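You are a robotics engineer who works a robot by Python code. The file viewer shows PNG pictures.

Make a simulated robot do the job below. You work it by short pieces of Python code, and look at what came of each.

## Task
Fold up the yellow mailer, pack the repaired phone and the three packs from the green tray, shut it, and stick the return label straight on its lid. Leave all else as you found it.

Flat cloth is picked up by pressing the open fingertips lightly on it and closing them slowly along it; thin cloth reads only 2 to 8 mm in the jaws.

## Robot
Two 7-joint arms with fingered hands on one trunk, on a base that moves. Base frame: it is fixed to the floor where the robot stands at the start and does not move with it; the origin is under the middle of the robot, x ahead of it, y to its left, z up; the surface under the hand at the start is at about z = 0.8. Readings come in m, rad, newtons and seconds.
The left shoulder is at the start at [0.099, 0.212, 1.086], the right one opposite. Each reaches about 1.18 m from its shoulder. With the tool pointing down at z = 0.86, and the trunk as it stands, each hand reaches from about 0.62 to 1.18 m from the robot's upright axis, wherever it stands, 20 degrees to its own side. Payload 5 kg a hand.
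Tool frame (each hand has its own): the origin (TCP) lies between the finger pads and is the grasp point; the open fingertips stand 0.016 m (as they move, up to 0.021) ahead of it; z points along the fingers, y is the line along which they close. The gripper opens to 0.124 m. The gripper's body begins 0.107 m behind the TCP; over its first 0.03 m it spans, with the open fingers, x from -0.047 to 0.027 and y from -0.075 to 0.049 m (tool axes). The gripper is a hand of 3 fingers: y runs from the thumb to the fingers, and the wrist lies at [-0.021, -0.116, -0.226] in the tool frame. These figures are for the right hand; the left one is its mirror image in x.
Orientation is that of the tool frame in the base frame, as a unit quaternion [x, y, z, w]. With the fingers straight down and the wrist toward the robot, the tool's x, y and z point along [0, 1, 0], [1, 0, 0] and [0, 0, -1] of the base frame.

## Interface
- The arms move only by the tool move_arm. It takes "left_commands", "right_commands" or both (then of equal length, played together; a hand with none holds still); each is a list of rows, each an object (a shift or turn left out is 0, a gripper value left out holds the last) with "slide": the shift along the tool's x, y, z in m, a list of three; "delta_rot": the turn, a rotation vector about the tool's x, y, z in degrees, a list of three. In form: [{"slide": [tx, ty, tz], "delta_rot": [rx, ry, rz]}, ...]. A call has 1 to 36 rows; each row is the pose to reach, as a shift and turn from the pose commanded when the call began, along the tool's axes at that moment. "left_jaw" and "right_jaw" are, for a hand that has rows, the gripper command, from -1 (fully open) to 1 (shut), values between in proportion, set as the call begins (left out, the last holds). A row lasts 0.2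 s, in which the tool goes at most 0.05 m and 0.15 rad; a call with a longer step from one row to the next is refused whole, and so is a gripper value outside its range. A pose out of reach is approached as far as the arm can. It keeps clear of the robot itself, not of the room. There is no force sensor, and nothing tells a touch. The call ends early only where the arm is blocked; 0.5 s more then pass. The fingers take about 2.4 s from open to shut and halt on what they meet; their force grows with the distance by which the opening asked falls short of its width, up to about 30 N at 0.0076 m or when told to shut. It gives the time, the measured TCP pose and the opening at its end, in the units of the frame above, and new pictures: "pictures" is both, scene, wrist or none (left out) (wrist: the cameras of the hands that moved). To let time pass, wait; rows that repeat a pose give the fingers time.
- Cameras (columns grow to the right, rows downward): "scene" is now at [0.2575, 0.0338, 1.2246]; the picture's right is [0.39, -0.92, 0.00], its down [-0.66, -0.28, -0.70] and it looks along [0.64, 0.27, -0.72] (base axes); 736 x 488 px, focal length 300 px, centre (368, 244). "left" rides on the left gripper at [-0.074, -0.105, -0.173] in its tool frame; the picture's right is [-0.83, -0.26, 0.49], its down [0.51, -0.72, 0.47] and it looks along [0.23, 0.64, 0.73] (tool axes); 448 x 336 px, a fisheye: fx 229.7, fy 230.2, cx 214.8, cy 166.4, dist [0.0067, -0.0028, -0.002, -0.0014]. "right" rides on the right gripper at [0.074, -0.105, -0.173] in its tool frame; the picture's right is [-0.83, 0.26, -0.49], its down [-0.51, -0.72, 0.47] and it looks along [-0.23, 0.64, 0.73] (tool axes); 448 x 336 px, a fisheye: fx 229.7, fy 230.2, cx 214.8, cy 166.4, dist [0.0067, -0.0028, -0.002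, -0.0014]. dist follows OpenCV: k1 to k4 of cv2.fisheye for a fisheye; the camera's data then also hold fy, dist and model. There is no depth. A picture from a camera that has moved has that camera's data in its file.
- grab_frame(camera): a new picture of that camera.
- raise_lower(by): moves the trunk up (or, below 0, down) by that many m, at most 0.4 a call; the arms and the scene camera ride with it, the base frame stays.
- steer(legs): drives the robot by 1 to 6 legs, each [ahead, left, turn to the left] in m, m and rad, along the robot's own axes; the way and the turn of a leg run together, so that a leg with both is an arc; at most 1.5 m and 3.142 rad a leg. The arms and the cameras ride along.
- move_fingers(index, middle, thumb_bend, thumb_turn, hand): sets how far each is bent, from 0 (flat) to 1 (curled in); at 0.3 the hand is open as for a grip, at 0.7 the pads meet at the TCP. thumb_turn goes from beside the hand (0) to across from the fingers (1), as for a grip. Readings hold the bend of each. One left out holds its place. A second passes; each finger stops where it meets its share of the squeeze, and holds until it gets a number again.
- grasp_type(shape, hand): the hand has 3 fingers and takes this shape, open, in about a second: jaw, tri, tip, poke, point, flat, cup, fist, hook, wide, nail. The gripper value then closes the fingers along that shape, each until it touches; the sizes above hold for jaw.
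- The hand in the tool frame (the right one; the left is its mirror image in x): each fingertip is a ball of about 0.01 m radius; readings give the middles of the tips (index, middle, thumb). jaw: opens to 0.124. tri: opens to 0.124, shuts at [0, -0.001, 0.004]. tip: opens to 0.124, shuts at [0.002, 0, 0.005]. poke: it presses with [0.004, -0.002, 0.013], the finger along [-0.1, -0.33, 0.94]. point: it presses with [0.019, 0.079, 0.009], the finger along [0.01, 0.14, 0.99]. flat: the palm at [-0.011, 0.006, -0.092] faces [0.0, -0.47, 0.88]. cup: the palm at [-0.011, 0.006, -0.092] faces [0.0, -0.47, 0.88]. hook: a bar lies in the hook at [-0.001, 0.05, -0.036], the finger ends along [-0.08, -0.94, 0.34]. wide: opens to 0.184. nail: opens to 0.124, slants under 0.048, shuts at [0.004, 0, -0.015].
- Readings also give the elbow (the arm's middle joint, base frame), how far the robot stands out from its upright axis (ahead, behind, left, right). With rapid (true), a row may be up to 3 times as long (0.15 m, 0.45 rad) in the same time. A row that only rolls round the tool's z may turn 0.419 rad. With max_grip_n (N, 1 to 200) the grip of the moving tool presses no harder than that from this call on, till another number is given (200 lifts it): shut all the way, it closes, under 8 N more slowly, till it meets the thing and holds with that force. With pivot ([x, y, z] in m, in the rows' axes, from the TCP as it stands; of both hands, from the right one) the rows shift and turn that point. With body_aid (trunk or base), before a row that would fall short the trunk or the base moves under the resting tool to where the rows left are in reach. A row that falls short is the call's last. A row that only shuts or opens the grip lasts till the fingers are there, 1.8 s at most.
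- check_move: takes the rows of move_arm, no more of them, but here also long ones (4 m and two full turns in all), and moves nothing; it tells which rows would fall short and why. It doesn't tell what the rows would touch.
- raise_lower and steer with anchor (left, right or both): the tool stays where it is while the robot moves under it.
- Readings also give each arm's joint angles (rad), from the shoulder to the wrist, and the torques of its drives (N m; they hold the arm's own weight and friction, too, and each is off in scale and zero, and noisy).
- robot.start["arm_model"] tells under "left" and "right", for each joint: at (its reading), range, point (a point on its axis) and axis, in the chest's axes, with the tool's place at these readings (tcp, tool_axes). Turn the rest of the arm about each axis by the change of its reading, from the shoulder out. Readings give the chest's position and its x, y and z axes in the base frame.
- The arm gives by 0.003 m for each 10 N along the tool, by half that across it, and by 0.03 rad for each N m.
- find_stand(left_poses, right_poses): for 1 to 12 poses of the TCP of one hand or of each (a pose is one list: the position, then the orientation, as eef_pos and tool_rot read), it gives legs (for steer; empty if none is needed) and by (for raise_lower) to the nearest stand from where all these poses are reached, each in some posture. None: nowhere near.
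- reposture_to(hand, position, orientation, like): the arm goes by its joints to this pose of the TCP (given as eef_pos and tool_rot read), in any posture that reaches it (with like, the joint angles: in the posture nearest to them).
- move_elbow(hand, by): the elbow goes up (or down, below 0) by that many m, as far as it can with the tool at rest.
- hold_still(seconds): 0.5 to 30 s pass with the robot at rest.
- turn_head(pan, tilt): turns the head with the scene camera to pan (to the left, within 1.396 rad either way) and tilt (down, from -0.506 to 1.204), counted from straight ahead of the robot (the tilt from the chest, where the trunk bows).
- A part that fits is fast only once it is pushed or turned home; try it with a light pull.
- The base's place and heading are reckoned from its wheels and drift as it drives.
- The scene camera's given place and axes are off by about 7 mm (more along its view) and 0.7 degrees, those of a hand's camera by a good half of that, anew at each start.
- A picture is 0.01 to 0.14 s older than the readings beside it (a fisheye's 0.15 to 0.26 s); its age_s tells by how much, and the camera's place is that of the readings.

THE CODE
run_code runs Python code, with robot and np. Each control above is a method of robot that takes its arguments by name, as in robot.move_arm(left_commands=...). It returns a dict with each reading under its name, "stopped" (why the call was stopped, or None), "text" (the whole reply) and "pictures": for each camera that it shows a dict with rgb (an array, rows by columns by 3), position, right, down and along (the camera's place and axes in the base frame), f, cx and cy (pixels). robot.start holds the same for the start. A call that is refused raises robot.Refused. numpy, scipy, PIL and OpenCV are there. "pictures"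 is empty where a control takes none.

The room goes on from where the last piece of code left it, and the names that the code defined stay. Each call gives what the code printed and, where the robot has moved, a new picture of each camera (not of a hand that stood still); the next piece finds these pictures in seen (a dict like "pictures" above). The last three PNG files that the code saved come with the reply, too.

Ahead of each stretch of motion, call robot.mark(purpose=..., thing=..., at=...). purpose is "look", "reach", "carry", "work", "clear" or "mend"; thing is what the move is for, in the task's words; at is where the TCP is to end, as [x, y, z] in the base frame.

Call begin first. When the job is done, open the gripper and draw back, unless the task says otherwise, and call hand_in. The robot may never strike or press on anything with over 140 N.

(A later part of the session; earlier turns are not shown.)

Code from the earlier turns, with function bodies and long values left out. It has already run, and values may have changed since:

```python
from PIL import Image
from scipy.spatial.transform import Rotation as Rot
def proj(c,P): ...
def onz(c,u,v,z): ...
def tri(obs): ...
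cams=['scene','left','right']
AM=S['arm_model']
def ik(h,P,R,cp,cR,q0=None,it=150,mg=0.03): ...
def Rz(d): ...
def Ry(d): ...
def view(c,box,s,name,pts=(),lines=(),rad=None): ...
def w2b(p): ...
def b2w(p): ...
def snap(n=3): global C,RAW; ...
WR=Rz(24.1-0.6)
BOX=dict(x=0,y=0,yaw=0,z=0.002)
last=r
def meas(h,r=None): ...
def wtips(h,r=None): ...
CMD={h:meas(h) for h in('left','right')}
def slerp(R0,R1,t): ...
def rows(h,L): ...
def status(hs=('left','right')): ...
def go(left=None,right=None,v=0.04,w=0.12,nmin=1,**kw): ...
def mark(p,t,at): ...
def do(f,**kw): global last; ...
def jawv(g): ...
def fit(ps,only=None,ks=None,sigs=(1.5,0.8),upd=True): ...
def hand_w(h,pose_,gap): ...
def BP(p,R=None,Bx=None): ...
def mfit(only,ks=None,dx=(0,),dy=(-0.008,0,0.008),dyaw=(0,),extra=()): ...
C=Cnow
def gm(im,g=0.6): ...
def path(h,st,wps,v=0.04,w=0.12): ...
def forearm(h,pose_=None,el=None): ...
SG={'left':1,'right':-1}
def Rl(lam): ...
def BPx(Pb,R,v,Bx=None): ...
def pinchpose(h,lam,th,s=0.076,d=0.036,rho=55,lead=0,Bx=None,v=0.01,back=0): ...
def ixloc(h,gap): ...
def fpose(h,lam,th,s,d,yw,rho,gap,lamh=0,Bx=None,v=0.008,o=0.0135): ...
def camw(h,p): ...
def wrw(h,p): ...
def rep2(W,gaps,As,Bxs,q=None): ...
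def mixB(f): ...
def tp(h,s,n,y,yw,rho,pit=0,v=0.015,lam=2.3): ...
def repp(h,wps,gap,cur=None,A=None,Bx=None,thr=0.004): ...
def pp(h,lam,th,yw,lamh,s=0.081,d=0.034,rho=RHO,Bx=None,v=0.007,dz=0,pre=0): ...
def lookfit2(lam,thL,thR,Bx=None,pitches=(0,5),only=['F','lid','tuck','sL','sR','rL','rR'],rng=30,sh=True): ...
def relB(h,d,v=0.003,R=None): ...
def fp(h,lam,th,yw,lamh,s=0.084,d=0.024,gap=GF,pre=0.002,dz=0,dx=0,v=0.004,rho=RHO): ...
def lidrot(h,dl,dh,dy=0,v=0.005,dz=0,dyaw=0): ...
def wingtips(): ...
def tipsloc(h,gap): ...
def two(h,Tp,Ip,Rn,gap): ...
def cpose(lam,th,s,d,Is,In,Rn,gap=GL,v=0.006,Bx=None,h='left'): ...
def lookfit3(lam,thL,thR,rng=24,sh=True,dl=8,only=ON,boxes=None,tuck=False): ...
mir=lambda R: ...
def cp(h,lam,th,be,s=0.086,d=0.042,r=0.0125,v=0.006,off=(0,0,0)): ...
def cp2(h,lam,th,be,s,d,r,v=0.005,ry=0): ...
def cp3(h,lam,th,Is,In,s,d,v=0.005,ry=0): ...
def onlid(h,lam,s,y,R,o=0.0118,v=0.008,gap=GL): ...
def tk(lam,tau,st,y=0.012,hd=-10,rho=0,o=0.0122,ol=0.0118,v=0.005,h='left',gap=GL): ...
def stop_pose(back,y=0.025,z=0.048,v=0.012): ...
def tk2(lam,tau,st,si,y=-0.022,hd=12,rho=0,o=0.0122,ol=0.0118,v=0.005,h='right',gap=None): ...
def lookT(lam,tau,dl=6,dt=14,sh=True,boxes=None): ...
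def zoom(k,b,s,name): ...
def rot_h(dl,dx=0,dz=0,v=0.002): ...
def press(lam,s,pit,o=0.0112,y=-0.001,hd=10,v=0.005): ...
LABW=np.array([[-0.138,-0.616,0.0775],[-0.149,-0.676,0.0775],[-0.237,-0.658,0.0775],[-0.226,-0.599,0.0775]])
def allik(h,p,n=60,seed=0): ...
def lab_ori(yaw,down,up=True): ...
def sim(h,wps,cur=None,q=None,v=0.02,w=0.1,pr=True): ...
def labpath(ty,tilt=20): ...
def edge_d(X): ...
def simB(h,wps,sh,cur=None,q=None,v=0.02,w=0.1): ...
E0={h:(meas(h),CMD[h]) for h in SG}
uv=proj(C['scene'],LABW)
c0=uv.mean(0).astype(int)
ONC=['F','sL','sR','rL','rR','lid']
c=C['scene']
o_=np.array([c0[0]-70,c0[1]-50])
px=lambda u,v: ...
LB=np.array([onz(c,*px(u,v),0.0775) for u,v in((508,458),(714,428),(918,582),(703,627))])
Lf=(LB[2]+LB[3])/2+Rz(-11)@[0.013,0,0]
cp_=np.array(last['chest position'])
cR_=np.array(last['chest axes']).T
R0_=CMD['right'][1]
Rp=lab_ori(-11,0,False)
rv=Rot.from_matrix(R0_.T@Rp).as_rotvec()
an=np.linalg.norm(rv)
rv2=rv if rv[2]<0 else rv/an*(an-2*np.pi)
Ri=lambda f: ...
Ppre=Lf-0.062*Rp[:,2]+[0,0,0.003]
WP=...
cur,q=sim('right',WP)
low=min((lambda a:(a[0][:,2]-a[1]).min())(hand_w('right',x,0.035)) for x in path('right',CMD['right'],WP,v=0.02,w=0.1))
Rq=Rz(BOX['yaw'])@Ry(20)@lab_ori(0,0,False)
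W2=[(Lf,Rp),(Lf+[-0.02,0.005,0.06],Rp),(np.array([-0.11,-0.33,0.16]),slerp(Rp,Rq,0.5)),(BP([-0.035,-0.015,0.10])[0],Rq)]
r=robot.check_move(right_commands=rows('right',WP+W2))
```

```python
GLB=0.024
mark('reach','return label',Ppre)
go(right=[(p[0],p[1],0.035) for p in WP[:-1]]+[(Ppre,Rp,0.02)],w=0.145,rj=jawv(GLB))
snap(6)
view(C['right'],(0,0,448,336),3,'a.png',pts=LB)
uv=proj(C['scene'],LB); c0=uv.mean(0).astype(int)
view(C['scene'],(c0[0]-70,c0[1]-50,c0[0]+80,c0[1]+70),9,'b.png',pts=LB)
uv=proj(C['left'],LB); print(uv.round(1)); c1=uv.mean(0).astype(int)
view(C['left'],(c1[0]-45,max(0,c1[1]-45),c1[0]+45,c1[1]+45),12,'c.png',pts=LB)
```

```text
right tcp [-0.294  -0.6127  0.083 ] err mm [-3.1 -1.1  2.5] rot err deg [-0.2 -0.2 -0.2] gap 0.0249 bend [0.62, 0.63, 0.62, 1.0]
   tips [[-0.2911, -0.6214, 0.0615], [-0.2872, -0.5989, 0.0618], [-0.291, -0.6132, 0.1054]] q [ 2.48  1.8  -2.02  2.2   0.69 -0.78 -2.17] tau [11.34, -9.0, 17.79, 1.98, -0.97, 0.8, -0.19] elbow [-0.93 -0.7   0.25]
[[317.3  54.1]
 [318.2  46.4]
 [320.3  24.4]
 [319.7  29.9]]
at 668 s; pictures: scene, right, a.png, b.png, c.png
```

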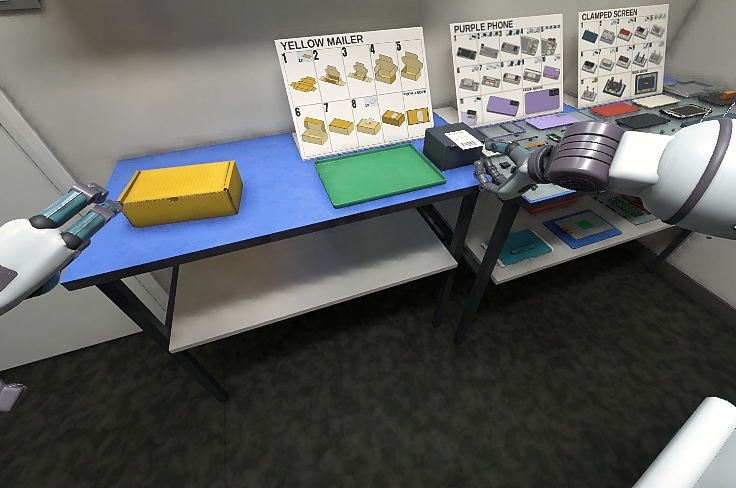

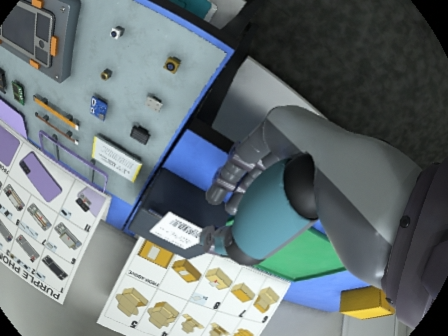

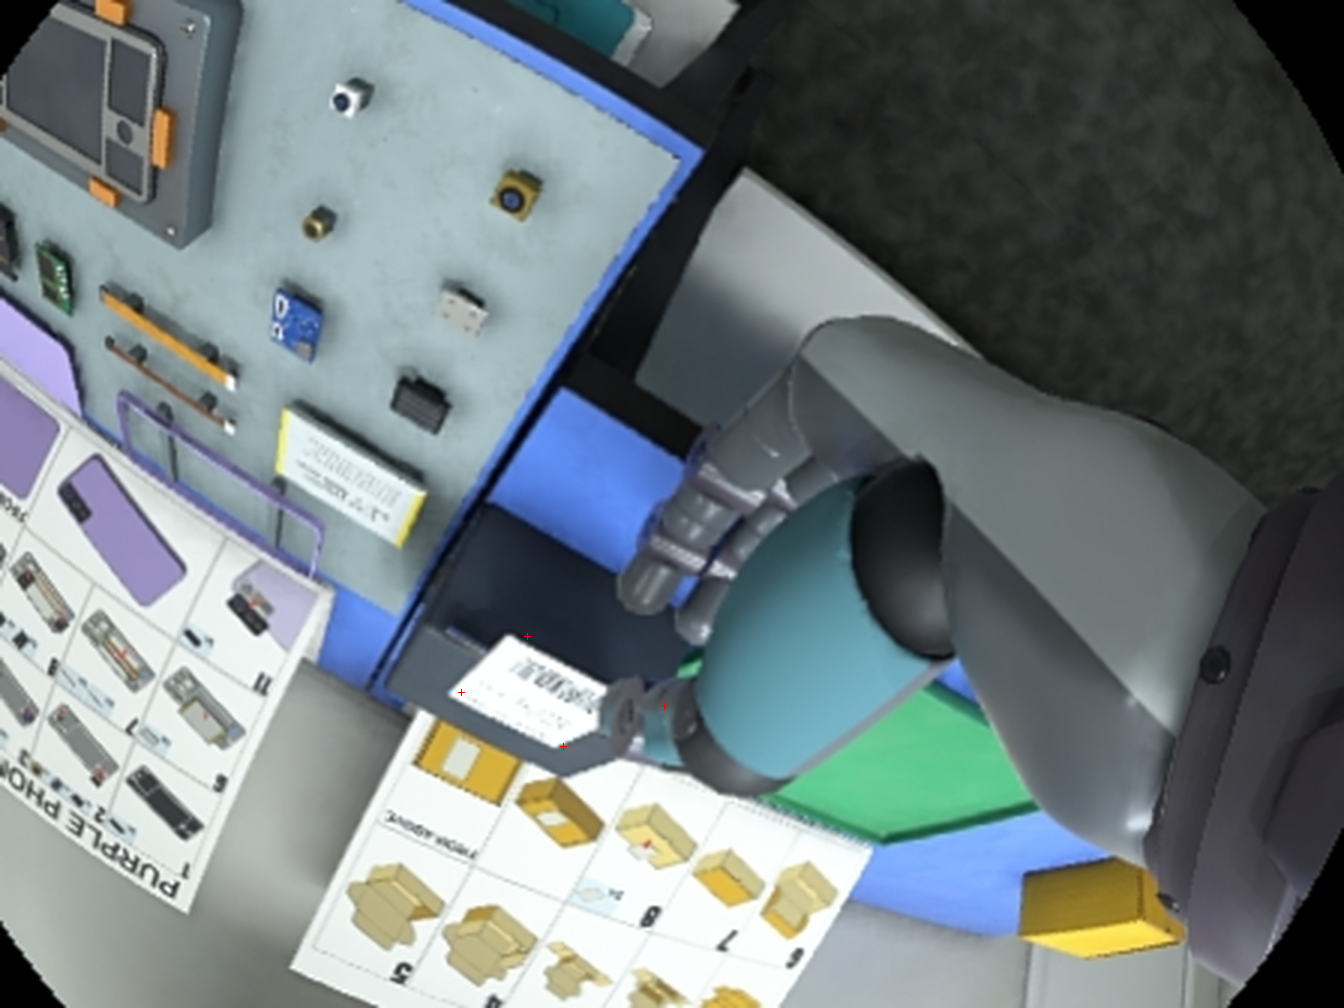

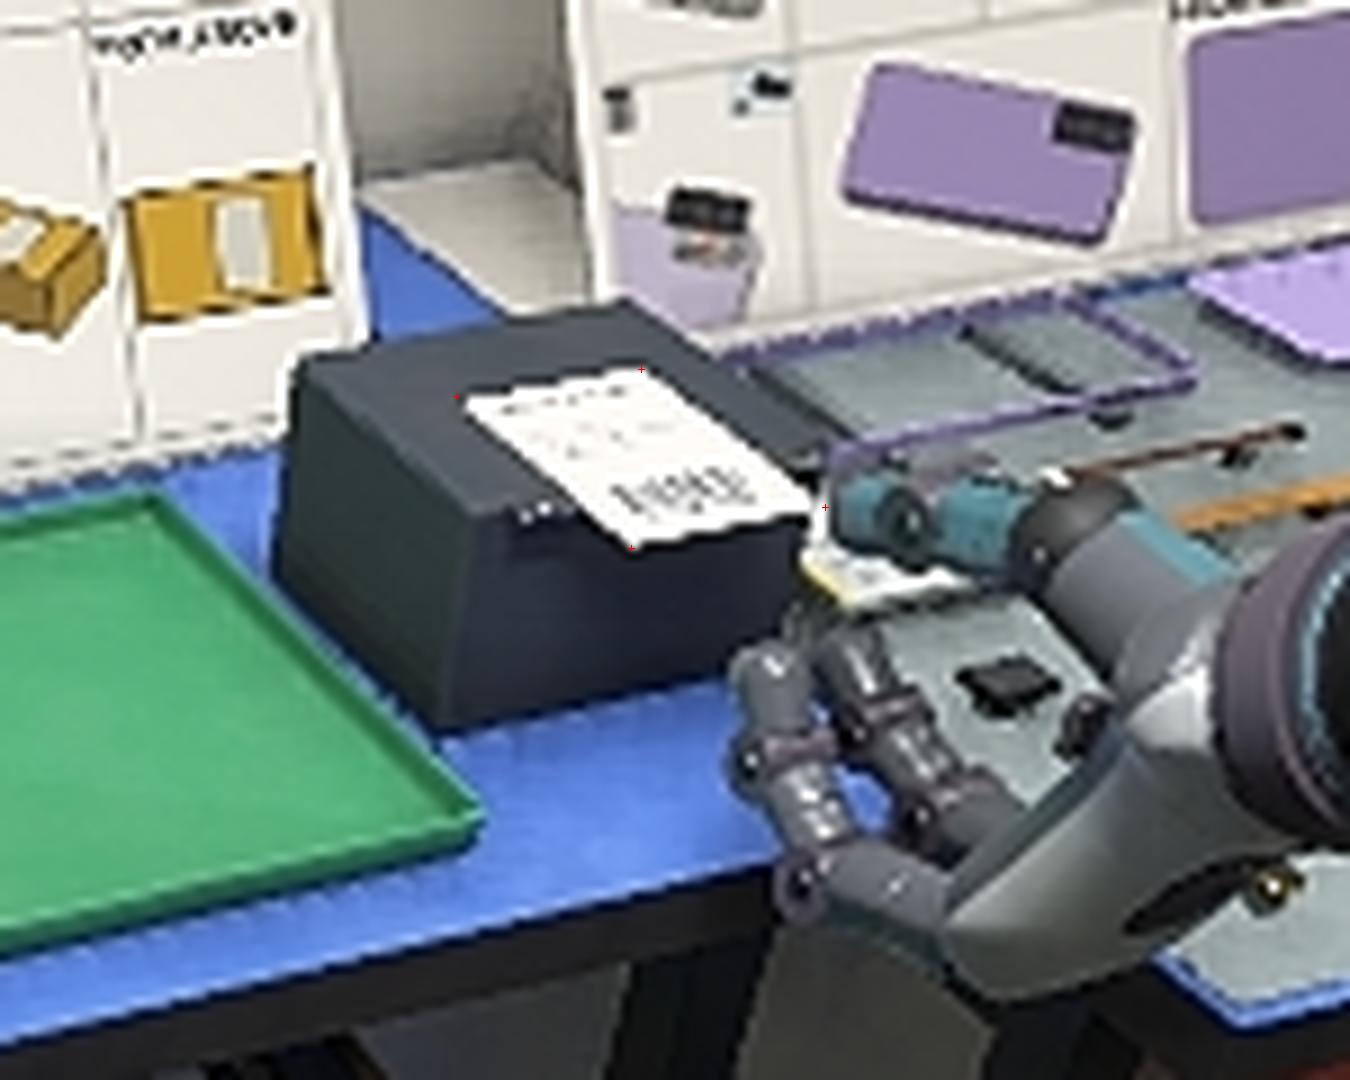

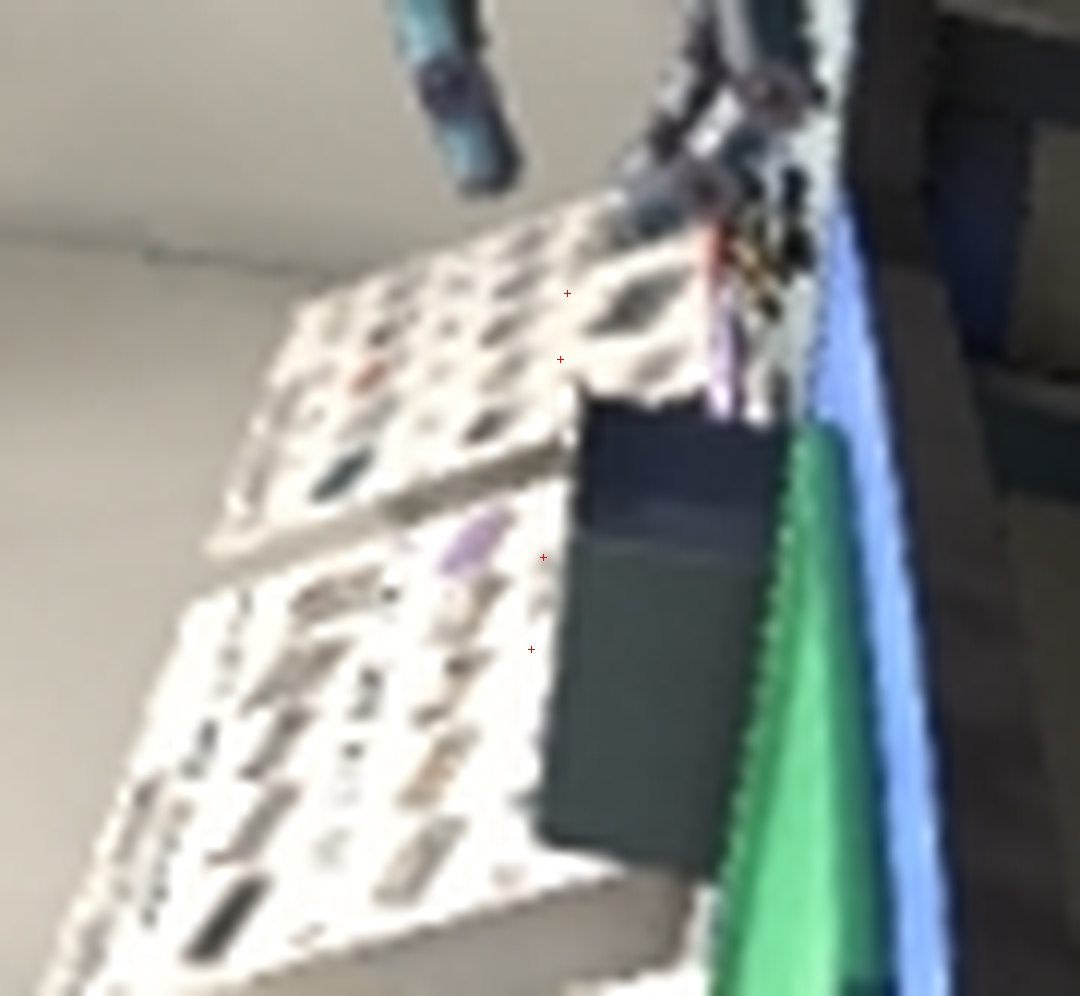

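```python
snap(10)
bR=(115,155,255,270); view(C['right'],bR,10,'a.png')
bS=(415,115,515,195); view(C['scene'],bS,14,'b.png',pts=wtips('right'))
bL=(295,0,360,80); view(C['left'],bL,14,'c.png',pts=np.r_[wtips('right')])
print(wtips('right'))
```

```text
[[-0.2911 -0.6214  0.0615]
 [-0.2872 -0.5989  0.0618]
 [-0.291  -0.6132  0.1054]]
at 668 s; pictures: a.png, b.png, c.png
```

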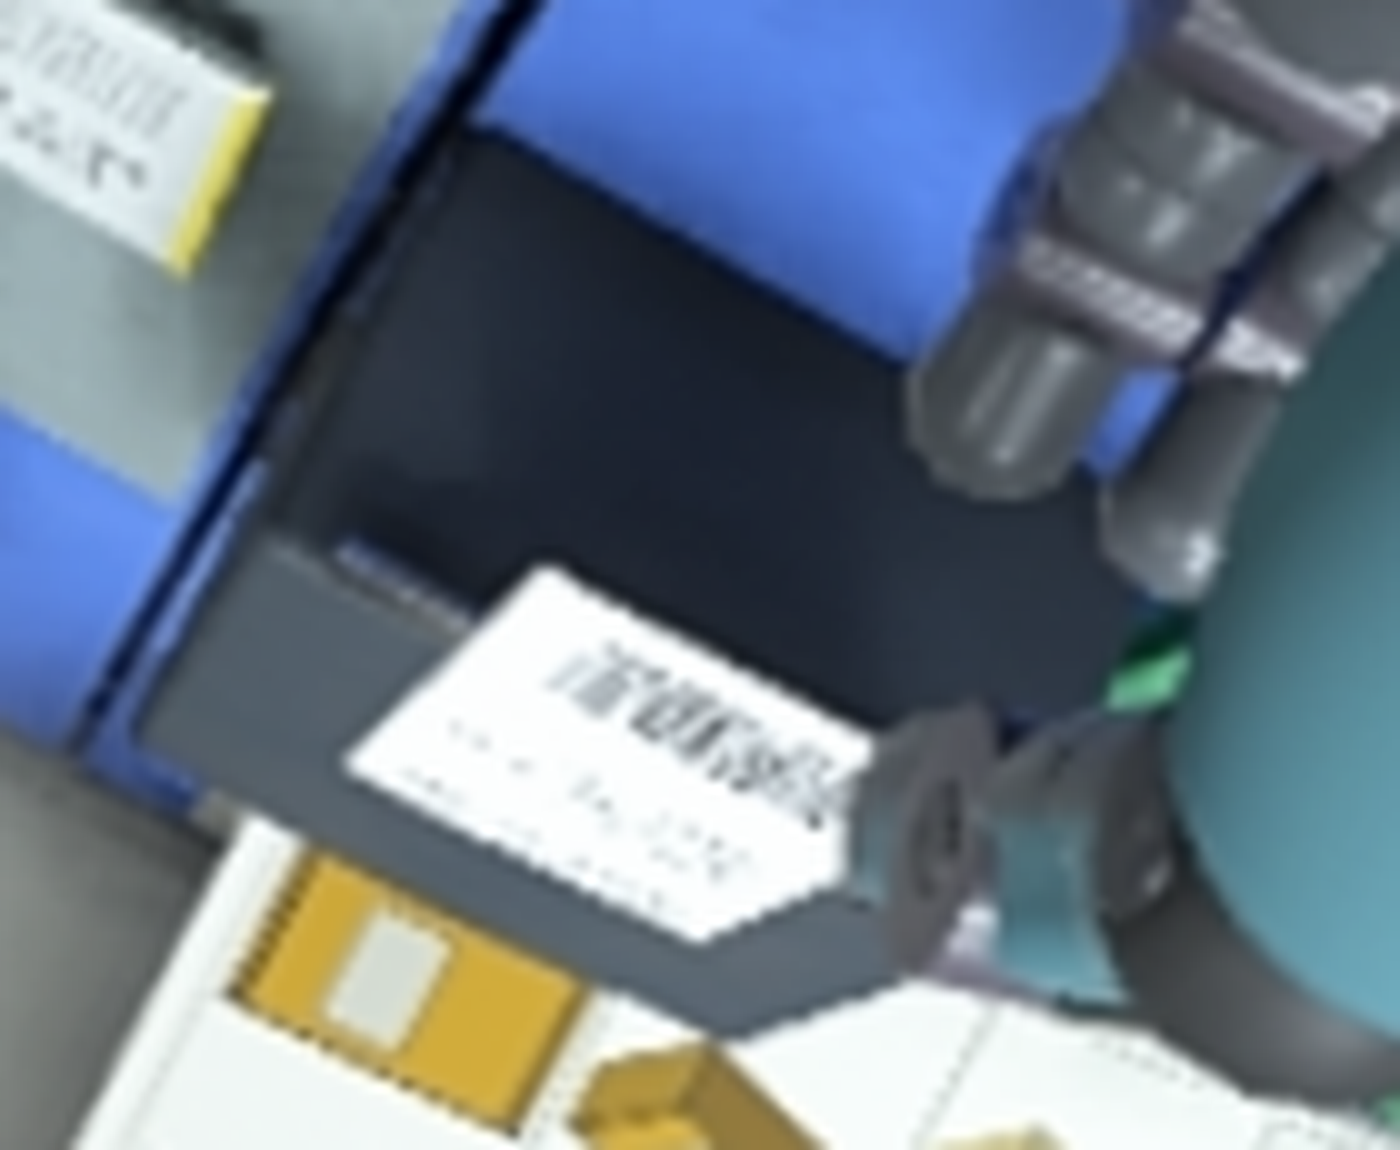

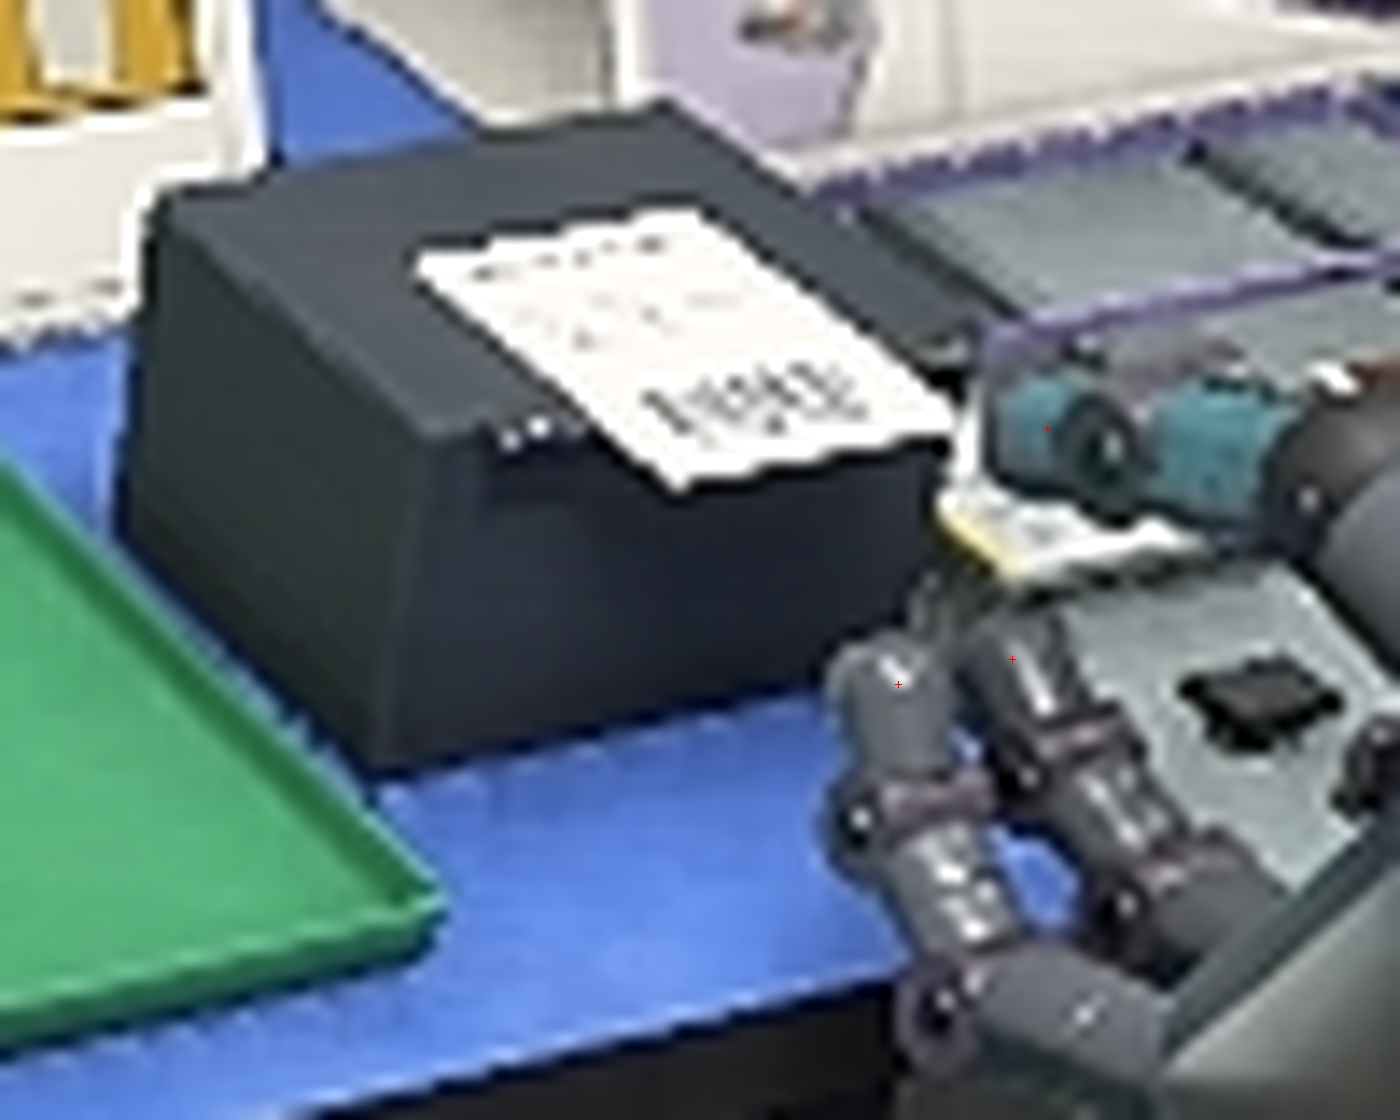

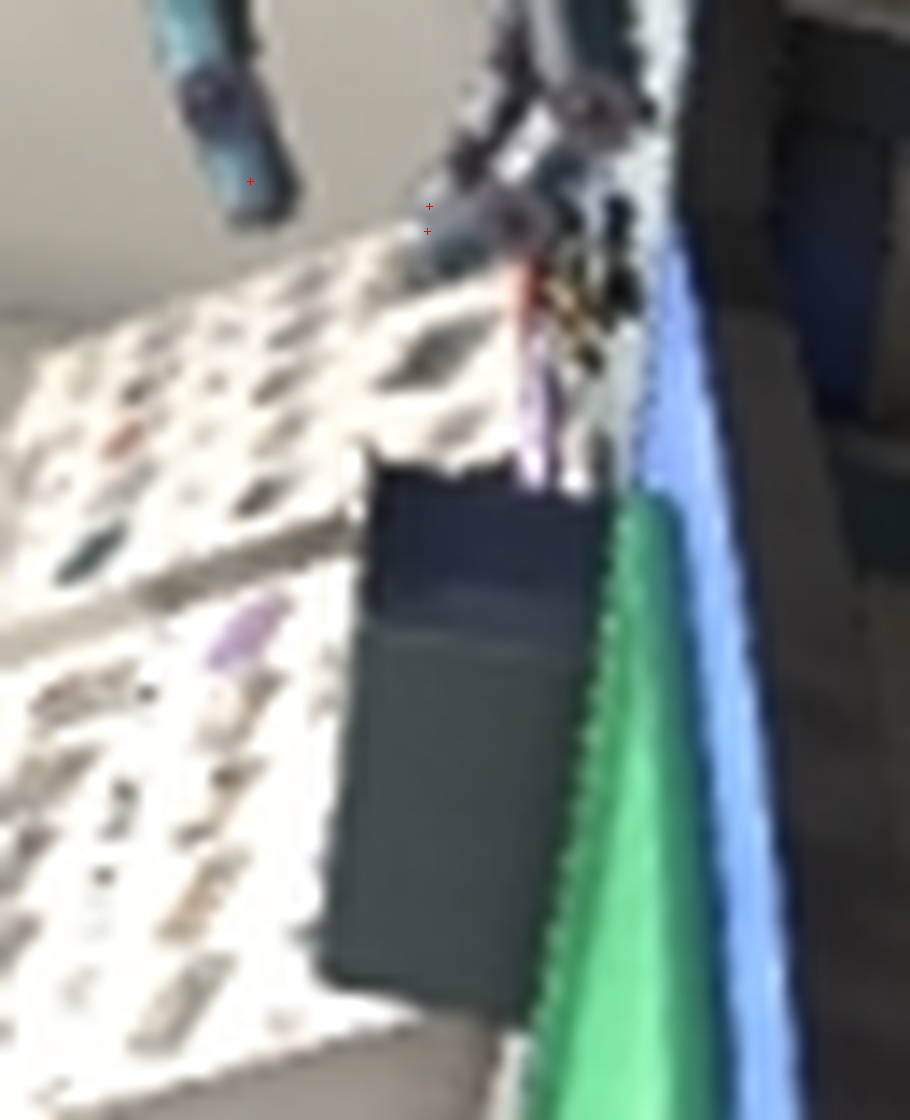

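```python
snap(4)
status()
print(LB)
zoom('scene',(420,105,520,175),10,'a.png')
zoom('right',(90,150,290,330),6,'b.png')
Image.fromarray(gm(view(C['scene'],(0,0,736,488),2,None),0.8)).save('c.png')
```

```text
left tcp [-0.1985  0.1309  0.1402] err mm [ 1.  -1.7 -1.3] rot err deg [-0.1 -0.2  0.1] gap 0.0601 bend [0.5, 0.5, 0.5, 1.0]
   tips [[-0.2014, 0.0941, 0.1571], [-0.191, 0.1062, 0.1739], [-0.1925, 0.1609, 0.1137]] q [ 1.21  1.04 -0.69  2.12 -1.39  0.05  1.76] tau [20.53, 22.18, 19.46, 9.74, 0.27, -1.63, 0.51] elbow [-0.7   0.61  0.08]
right tcp [-0.294  -0.6127  0.083 ] err mm [-3.1 -1.1  2.5] rot err deg [-0.2 -0.2 -0.2] gap 0.0249 bend [0.62, 0.63, 0.62, 1.0]
   tips [[-0.2911, -0.6214, 0.0615], [-0.2872, -0.5989, 0.0618], [-0.291, -0.6132, 0.1054]] q [ 2.48  1.8  -2.02  2.2   0.69 -0.78 -2.17] tau [11.34, -9.0, 17.79, 1.98, -0.97, 0.8, -0.19] elbow [-0.93 -0.7   0.25]
[[-0.1427 -0.6114  0.0775]
 [-0.158  -0.6691  0.0775]
 [-0.2483 -0.651   0.0775]
 [-0.2374 -0.5909  0.0775]]
at 668 s; pictures: a.png, b.png, c.png
```

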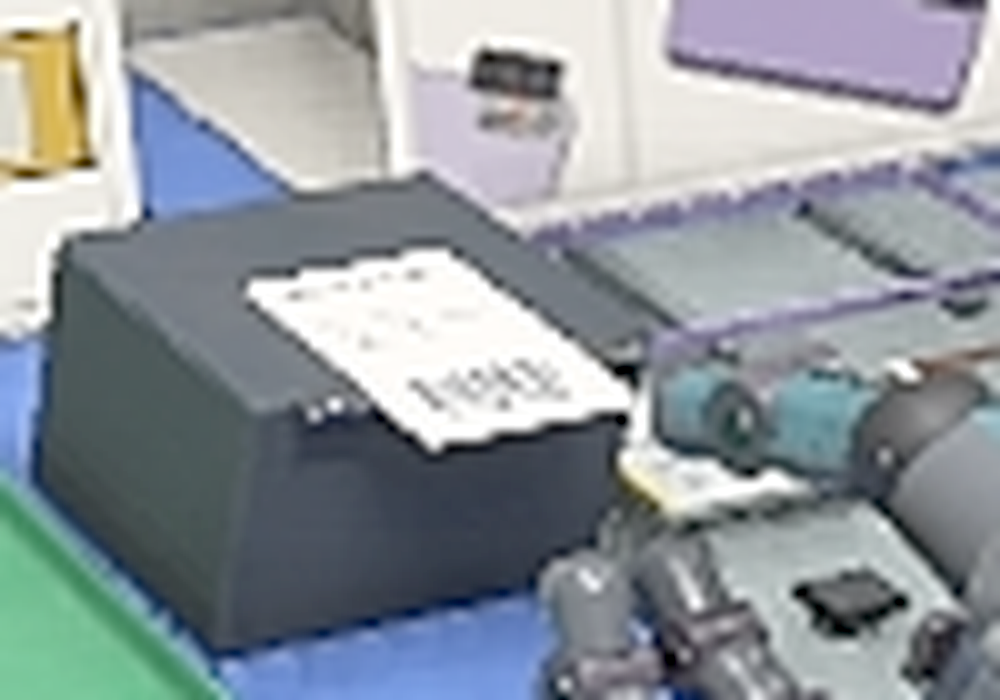

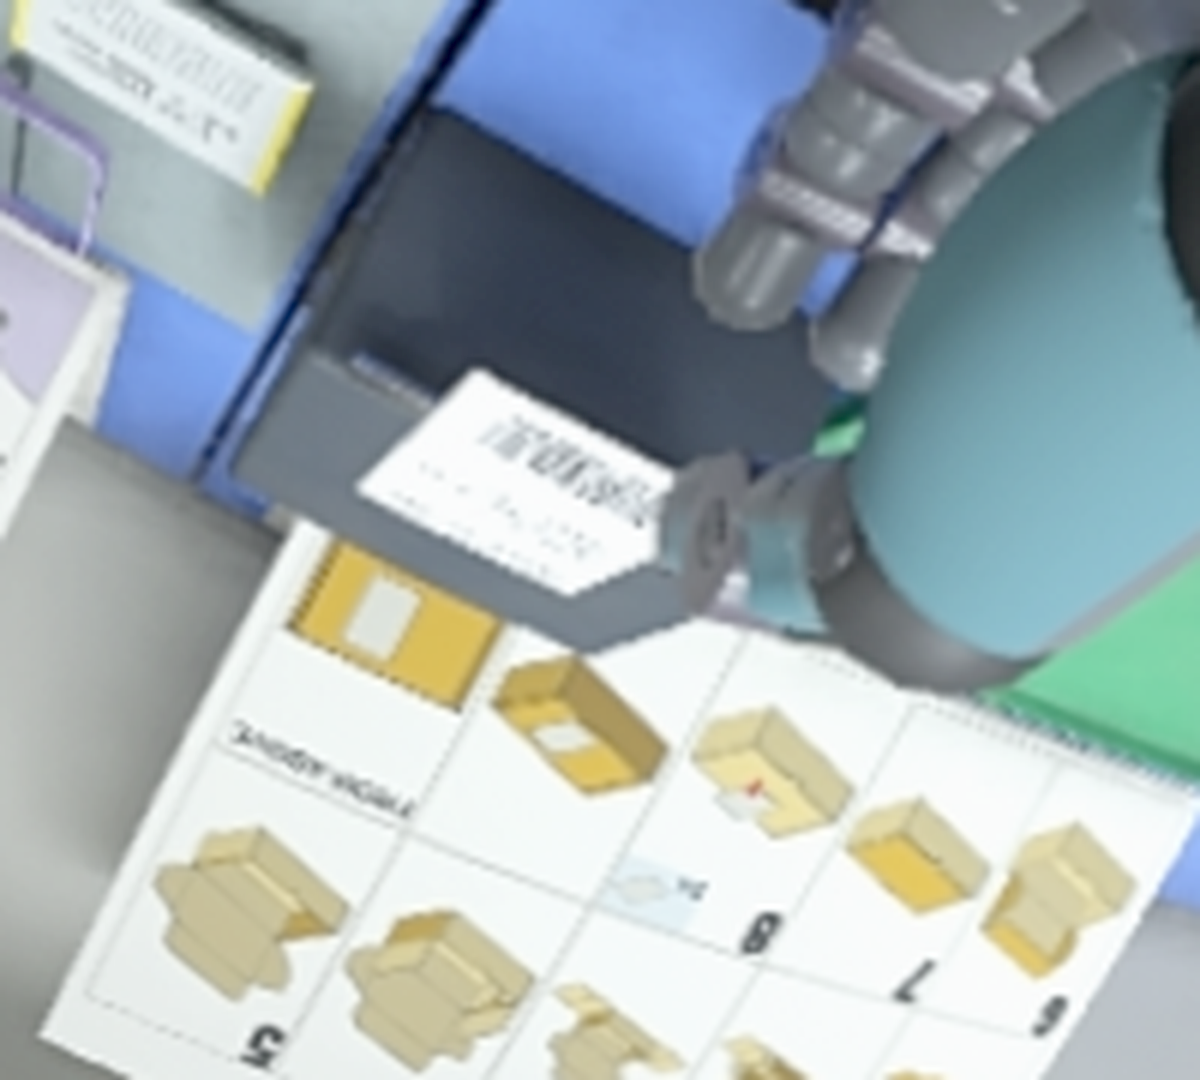

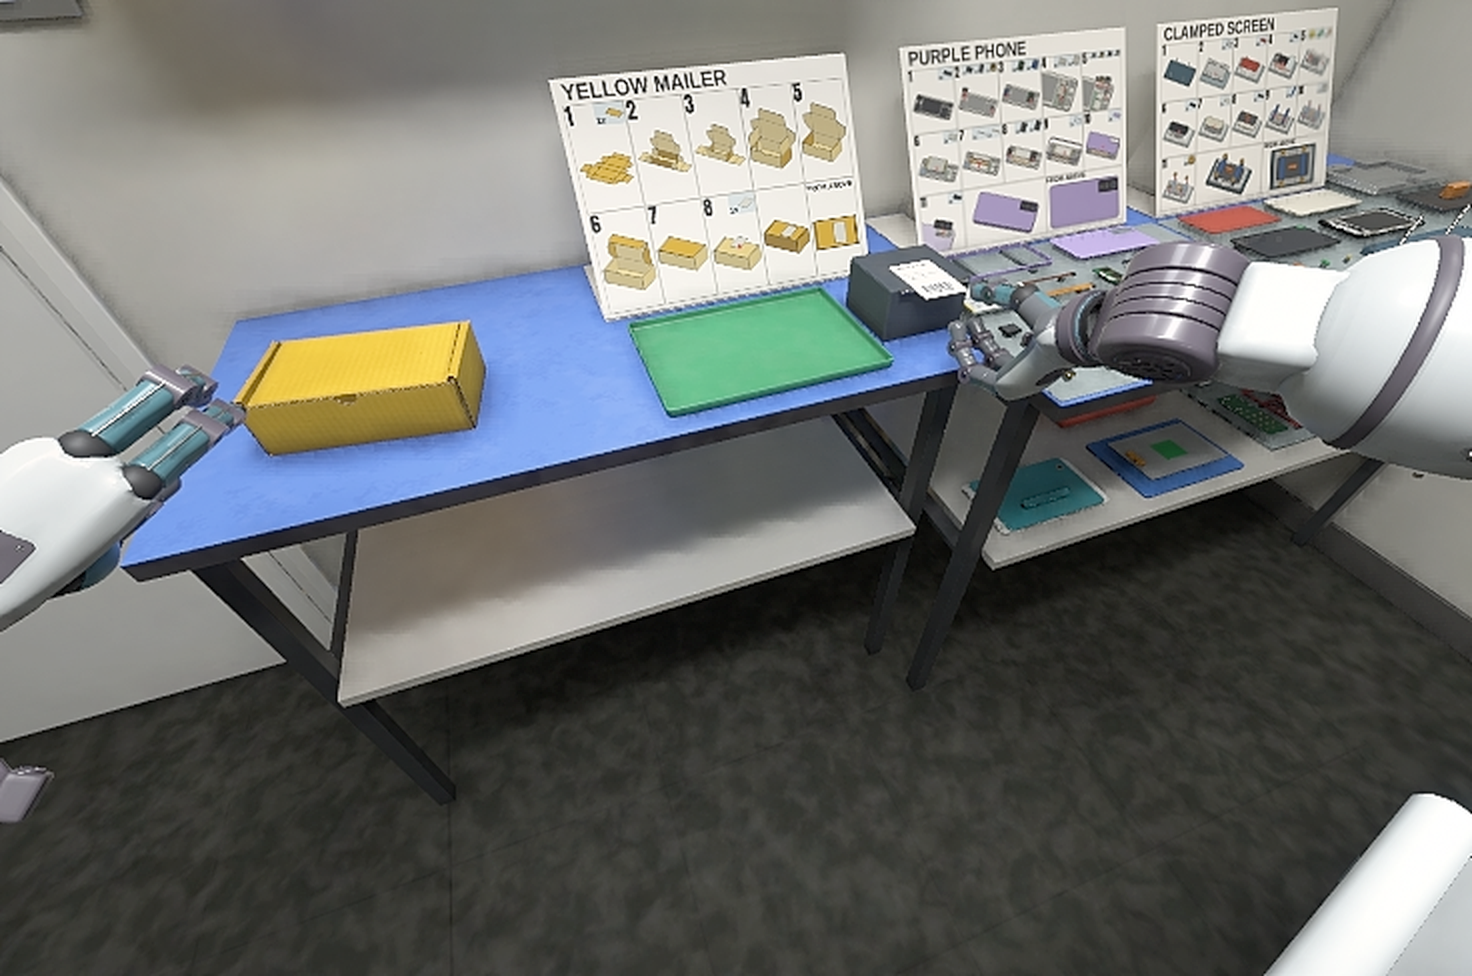

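```python
cr,cs=C['right'],C['scene']
R_={'FR':(90+478/6,150+367/6),'BR':(90+356/6,150+488/6),'BL':(90+571/6,150+596/6)}
S_={'BL':(420+24.4,105+28.3),'BR':(420+44.6,105+24.8),'FR':(420+64.2,105+40.6),'FL':(420+43.4,105+45.0)}
for k in R_:
    P,e=tri([(cr,*R_[k]),(cs,*S_[k])]); print(k,P.round(4),e)
for z in (0.07,0.074,0.078,0.082):
    A={k:onz(cr,*R_[k],z) for k in R_}; B={k:onz(cs,*S_[k],z) for k in S_}
    print(z,'R',{k:v.round(4).tolist() for k,v in A.items()},'len',np.linalg.norm(A['FR']-A['BR']).round(4),'w',np.linalg.norm(A['BL']-A['BR']).round(4), 'yaw',np.degrees(np.arctan2(*(A['BR']-A['FR'])[[1,0]])).round(1), np.degrees(np.arctan2(*(A['BL']-A['BR'])[[1,0]])).round(1)-90)
    print('   S',{k:v.round(4).tolist() for k,v in B.items()},'len',np.linalg.norm(B['FR']-B['BR']).round(4),np.linalg.norm(B['FL']-B['BL']).round(4),'w',np.linalg.norm(B['BL']-B['BR']).round(4),np.linalg.norm(B['FL']-B['FR']).round(4))
print(cr['position'],cs['position'])
T=wtips('right')
a=view(cr,(90,130,290,310),6,None,pts=T,rad=0.01); Image.fromarray(gm(a,0.7)).save('a.png')
a=view(cs,(430,115,530,205),10,None,pts=T,rad=0.01); Image.fromarray(gm(a,0.7)).save('b.png')
Image.fromarray(gm(view(C['left'],(0,0,448,336),3,None),0.8)).save('c.png')
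```

```text
FR [-0.242  -0.6571  0.0747] [array([ 1. , -1.3]), array([ 0. , -0.8])]
BR [-0.1545 -0.6741  0.0778] [array([ 0.9, -1.1]), array([ 0.1, -0.9])]
BL [-0.1426 -0.6141  0.0781] [array([ 0.7, -1. ]), array([ 0.1, -0.8])]
0.07 R {'FR': [-0.2275, -0.6578, 0.07], 'BR': [-0.1244, -0.6766, 0.07], 'BL': [-0.1111, -0.6111, 0.07]} len 0.1048 w 0.0668 yaw -10.3 -11.5
   S {'BL': [-0.1333, -0.6234, 0.07], 'BR': [-0.1462, -0.6835, 0.07], 'FR': [-0.239, -0.6617, 0.07], 'FL': [-0.2284, -0.6022, 0.07]} len 0.0954 0.0974 w 0.0614 0.0604
0.074 R {'FR': [-0.2361, -0.6577, 0.074], 'BR': [-0.1365, -0.6758, 0.074], 'BL': [-0.1236, -0.6125, 0.074]} len 0.1013 w 0.0646 yaw -10.3 -11.5
   S {'BL': [-0.1396, -0.6172, 0.074], 'BR': [-0.1523, -0.6766, 0.074], 'FR': [-0.2441, -0.655, 0.074], 'FL': [-0.2336, -0.5962, 0.074]} len 0.0943 0.0964 w 0.0608 0.0598
0.078 R {'FR': [-0.2447, -0.6575, 0.078], 'BR': [-0.1486, -0.675, 0.078], 'BL': [-0.1362, -0.6139, 0.078]} len 0.0977 w 0.0623 yaw -10.3 -11.5
   S {'BL': [-0.1459, -0.611, 0.078], 'BR': [-0.1584, -0.6697, 0.078], 'FR': [-0.2492, -0.6484, 0.078], 'FL': [-0.2389, -0.5902, 0.078]} len 0.0933 0.0953 w 0.0601 0.0591
0.082 R {'FR': [-0.2533, -0.6574, 0.082], 'BR': [-0.1607, -0.6742, 0.082], 'BL': [-0.1487, -0.6154, 0.082]} len 0.0942 w 0.0601 yaw -10.3 -11.5
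   S {'BL': [-0.1521, -0.6047, 0.082], 'BR': [-0.1646, -0.6628, 0.082], 'FR': [-0.2543, -0.6417, 0.082], 'FL': [-0.2441, -0.5842, 0.082]} len 0.0922 0.0942 w 0.0594 0.0584
[-0.4819 -0.6535  0.1882] [-0.7025 -0.0572  0.4327]
at 668 s; pictures: a.png, b.png, c.png
```

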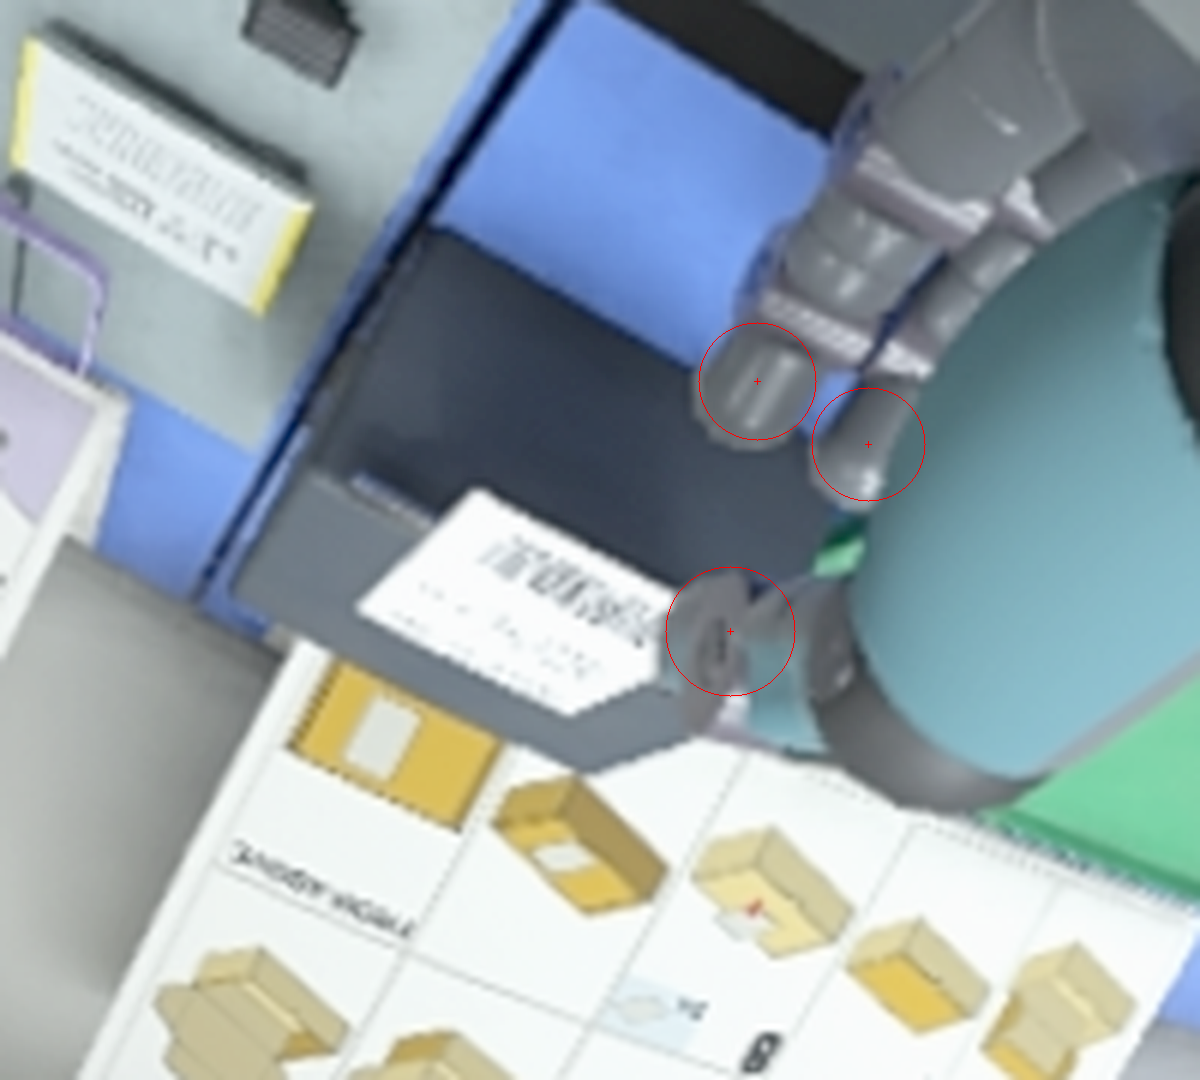

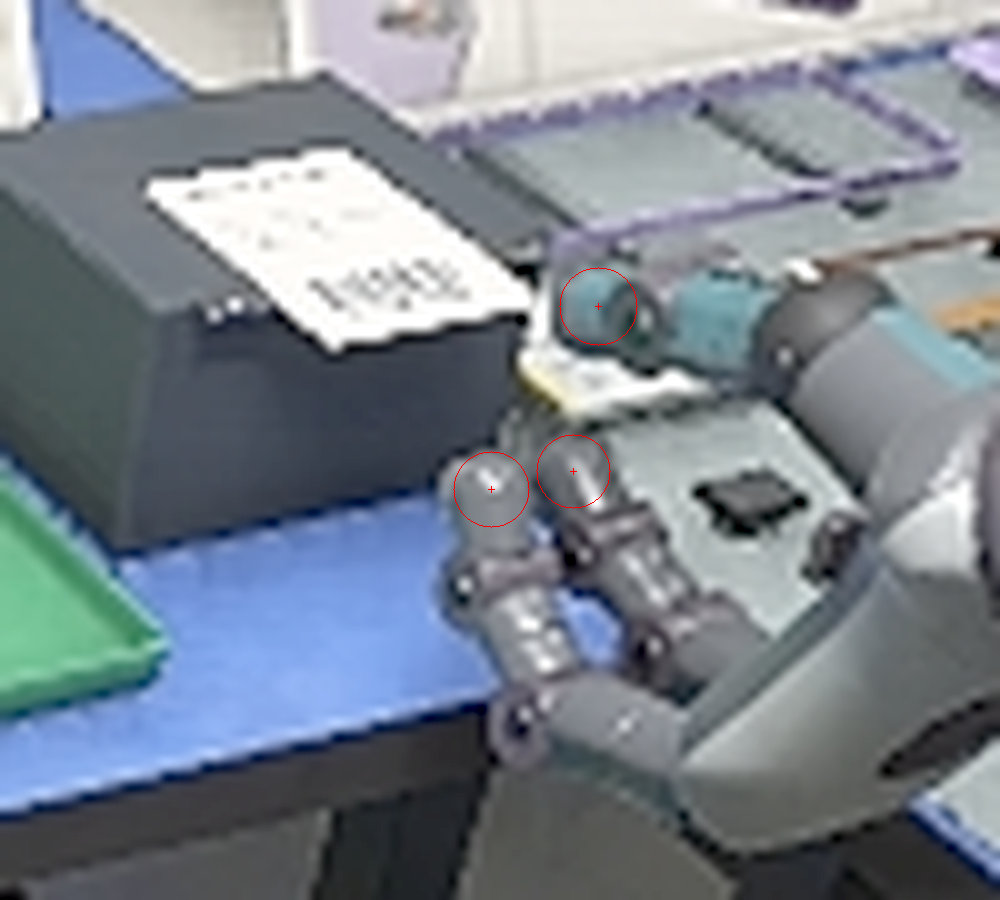

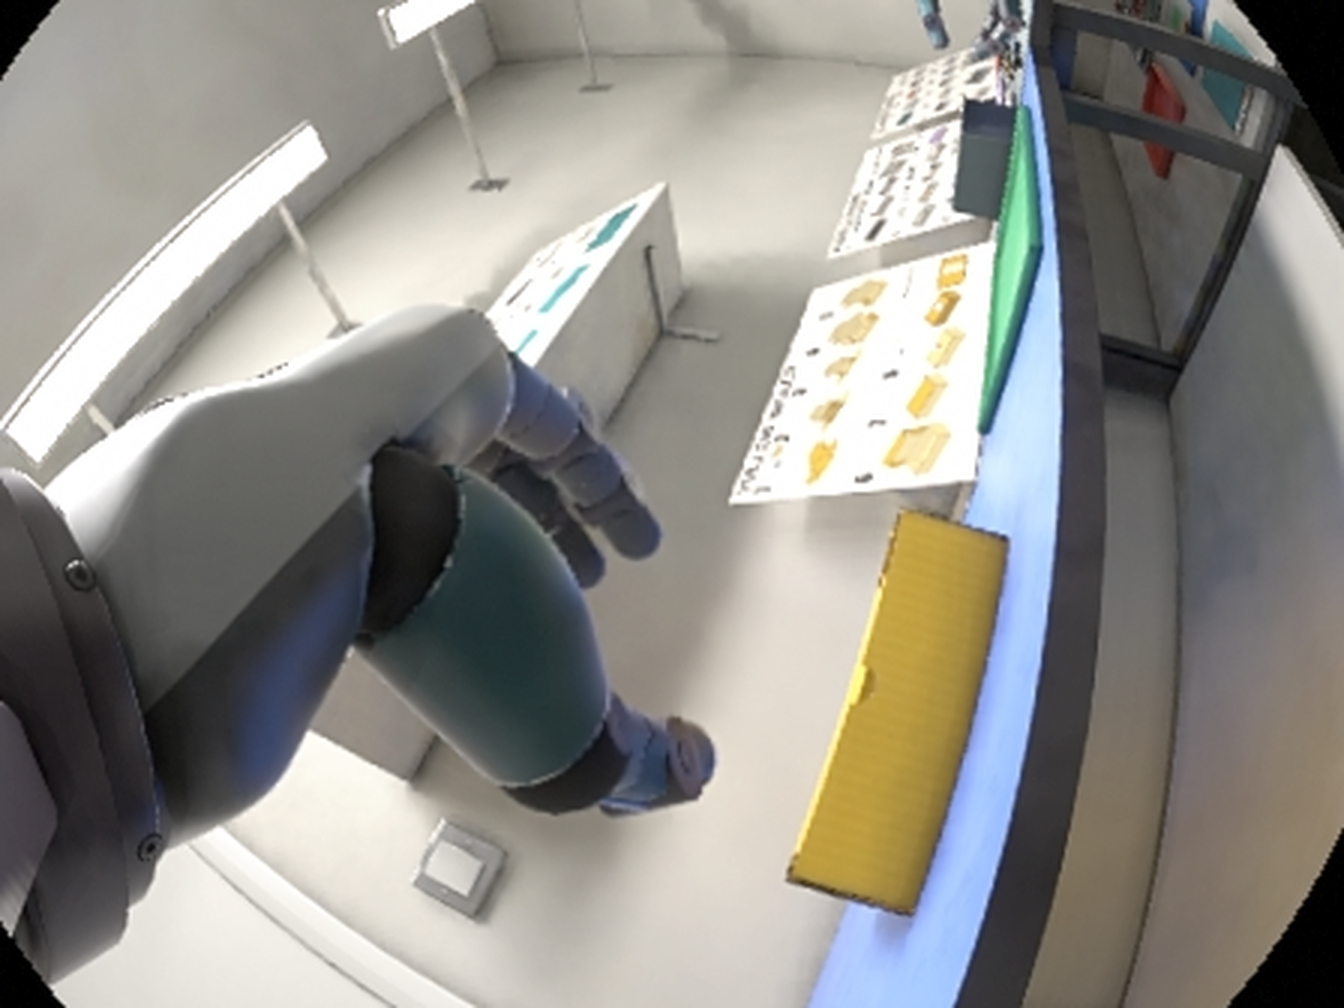

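```python
Q={}
for k in R_:
    P,e=tri([(cr,R_[k][0]+1,R_[k][1]-1.4),(cs,S_[k][0]+0.6,S_[k][1]+0.1)]); Q[k]=P; print(k,P.round(4),e)
Q['FL']=Q['FR']+Q['BL']-Q['BR']
mid=(Q['FL']+Q['FR'])/2; print(mid)
dirL=Rz(-11)@[1,0,0]
Lf=np.array([mid[0],mid[1],0.0765])+0.009*dirL
print(Lf)
mark('reach','return label',Lf)
tgt=Lf-np.array([-0.002,-0.0005,0.0015])
go(right=[(tgt-0.015*dirL,Rp,0.02),(tgt,Rp,0.008)])
status(('right',))
snap(3)
T=wtips('right')
a=view(C['right'],(110,130,310,310),6,None,pts=T); Image.fromarray(gm(a,0.7)).save('a.png')
a=view(C['scene'],(430,105,530,195),10,None,pts=T); Image.fromarray(gm(a,0.7)).save('b.png')
zoom('left',(290,0,370,80),12,'c.png')
```

```text
FR [-0.2442 -0.6569  0.0745] [array([ 0.5, -0.8]), array([ 0. , -0.5])]
BR [-0.1569 -0.6738  0.0772] [array([ 0.4, -0.5]), array([ 0. , -0.4])]
BL [-0.1449 -0.614   0.0774] [array([ 0.3, -0.3]), array([ 0. , -0.3])]
[-0.2383 -0.627   0.0746]
[-0.2294 -0.6287  0.0765]
right tcp [-0.2306 -0.6294  0.078 ] err mm [-3.2 -1.1  3. ] rot err deg [-0.1 -0.1 -0.3] gap 0.0249 bend [0.62, 0.63, 0.62, 1.0]
   tips [[-0.2277, -0.638, 0.0565], [-0.2237, -0.6156, 0.0568], [-0.2276, -0.6299, 0.1004]] q [ 2.46  1.66 -2.02  2.05  0.72 -0.74 -2.15] tau [16.25, -7.31, 18.42, 1.48, -1.03, 0.68, -0.26] elbow [-0.86 -0.7   0.27]
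right tcp [-0.2306 -0.6294  0.078 ] err mm [-3.2 -1.1  3. ] rot err deg [-0.1 -0.1 -0.3] gap 0.0249 bend [0.62, 0.63, 0.62, 1.0]
   tips [[-0.2277, -0.638, 0.0565], [-0.2237, -0.6156, 0.0568], [-0.2276, -0.6299, 0.1004]] q [ 2.46  1.66 -2.02  2.05  0.72 -0.74 -2.15] tau [16.25, -7.31, 18.42, 1.48, -1.03, 0.68, -0.26] elbow [-0.86 -0.7   0.27]
at 670 s; pictures: scene, right, a.png, b.png, c.png
```

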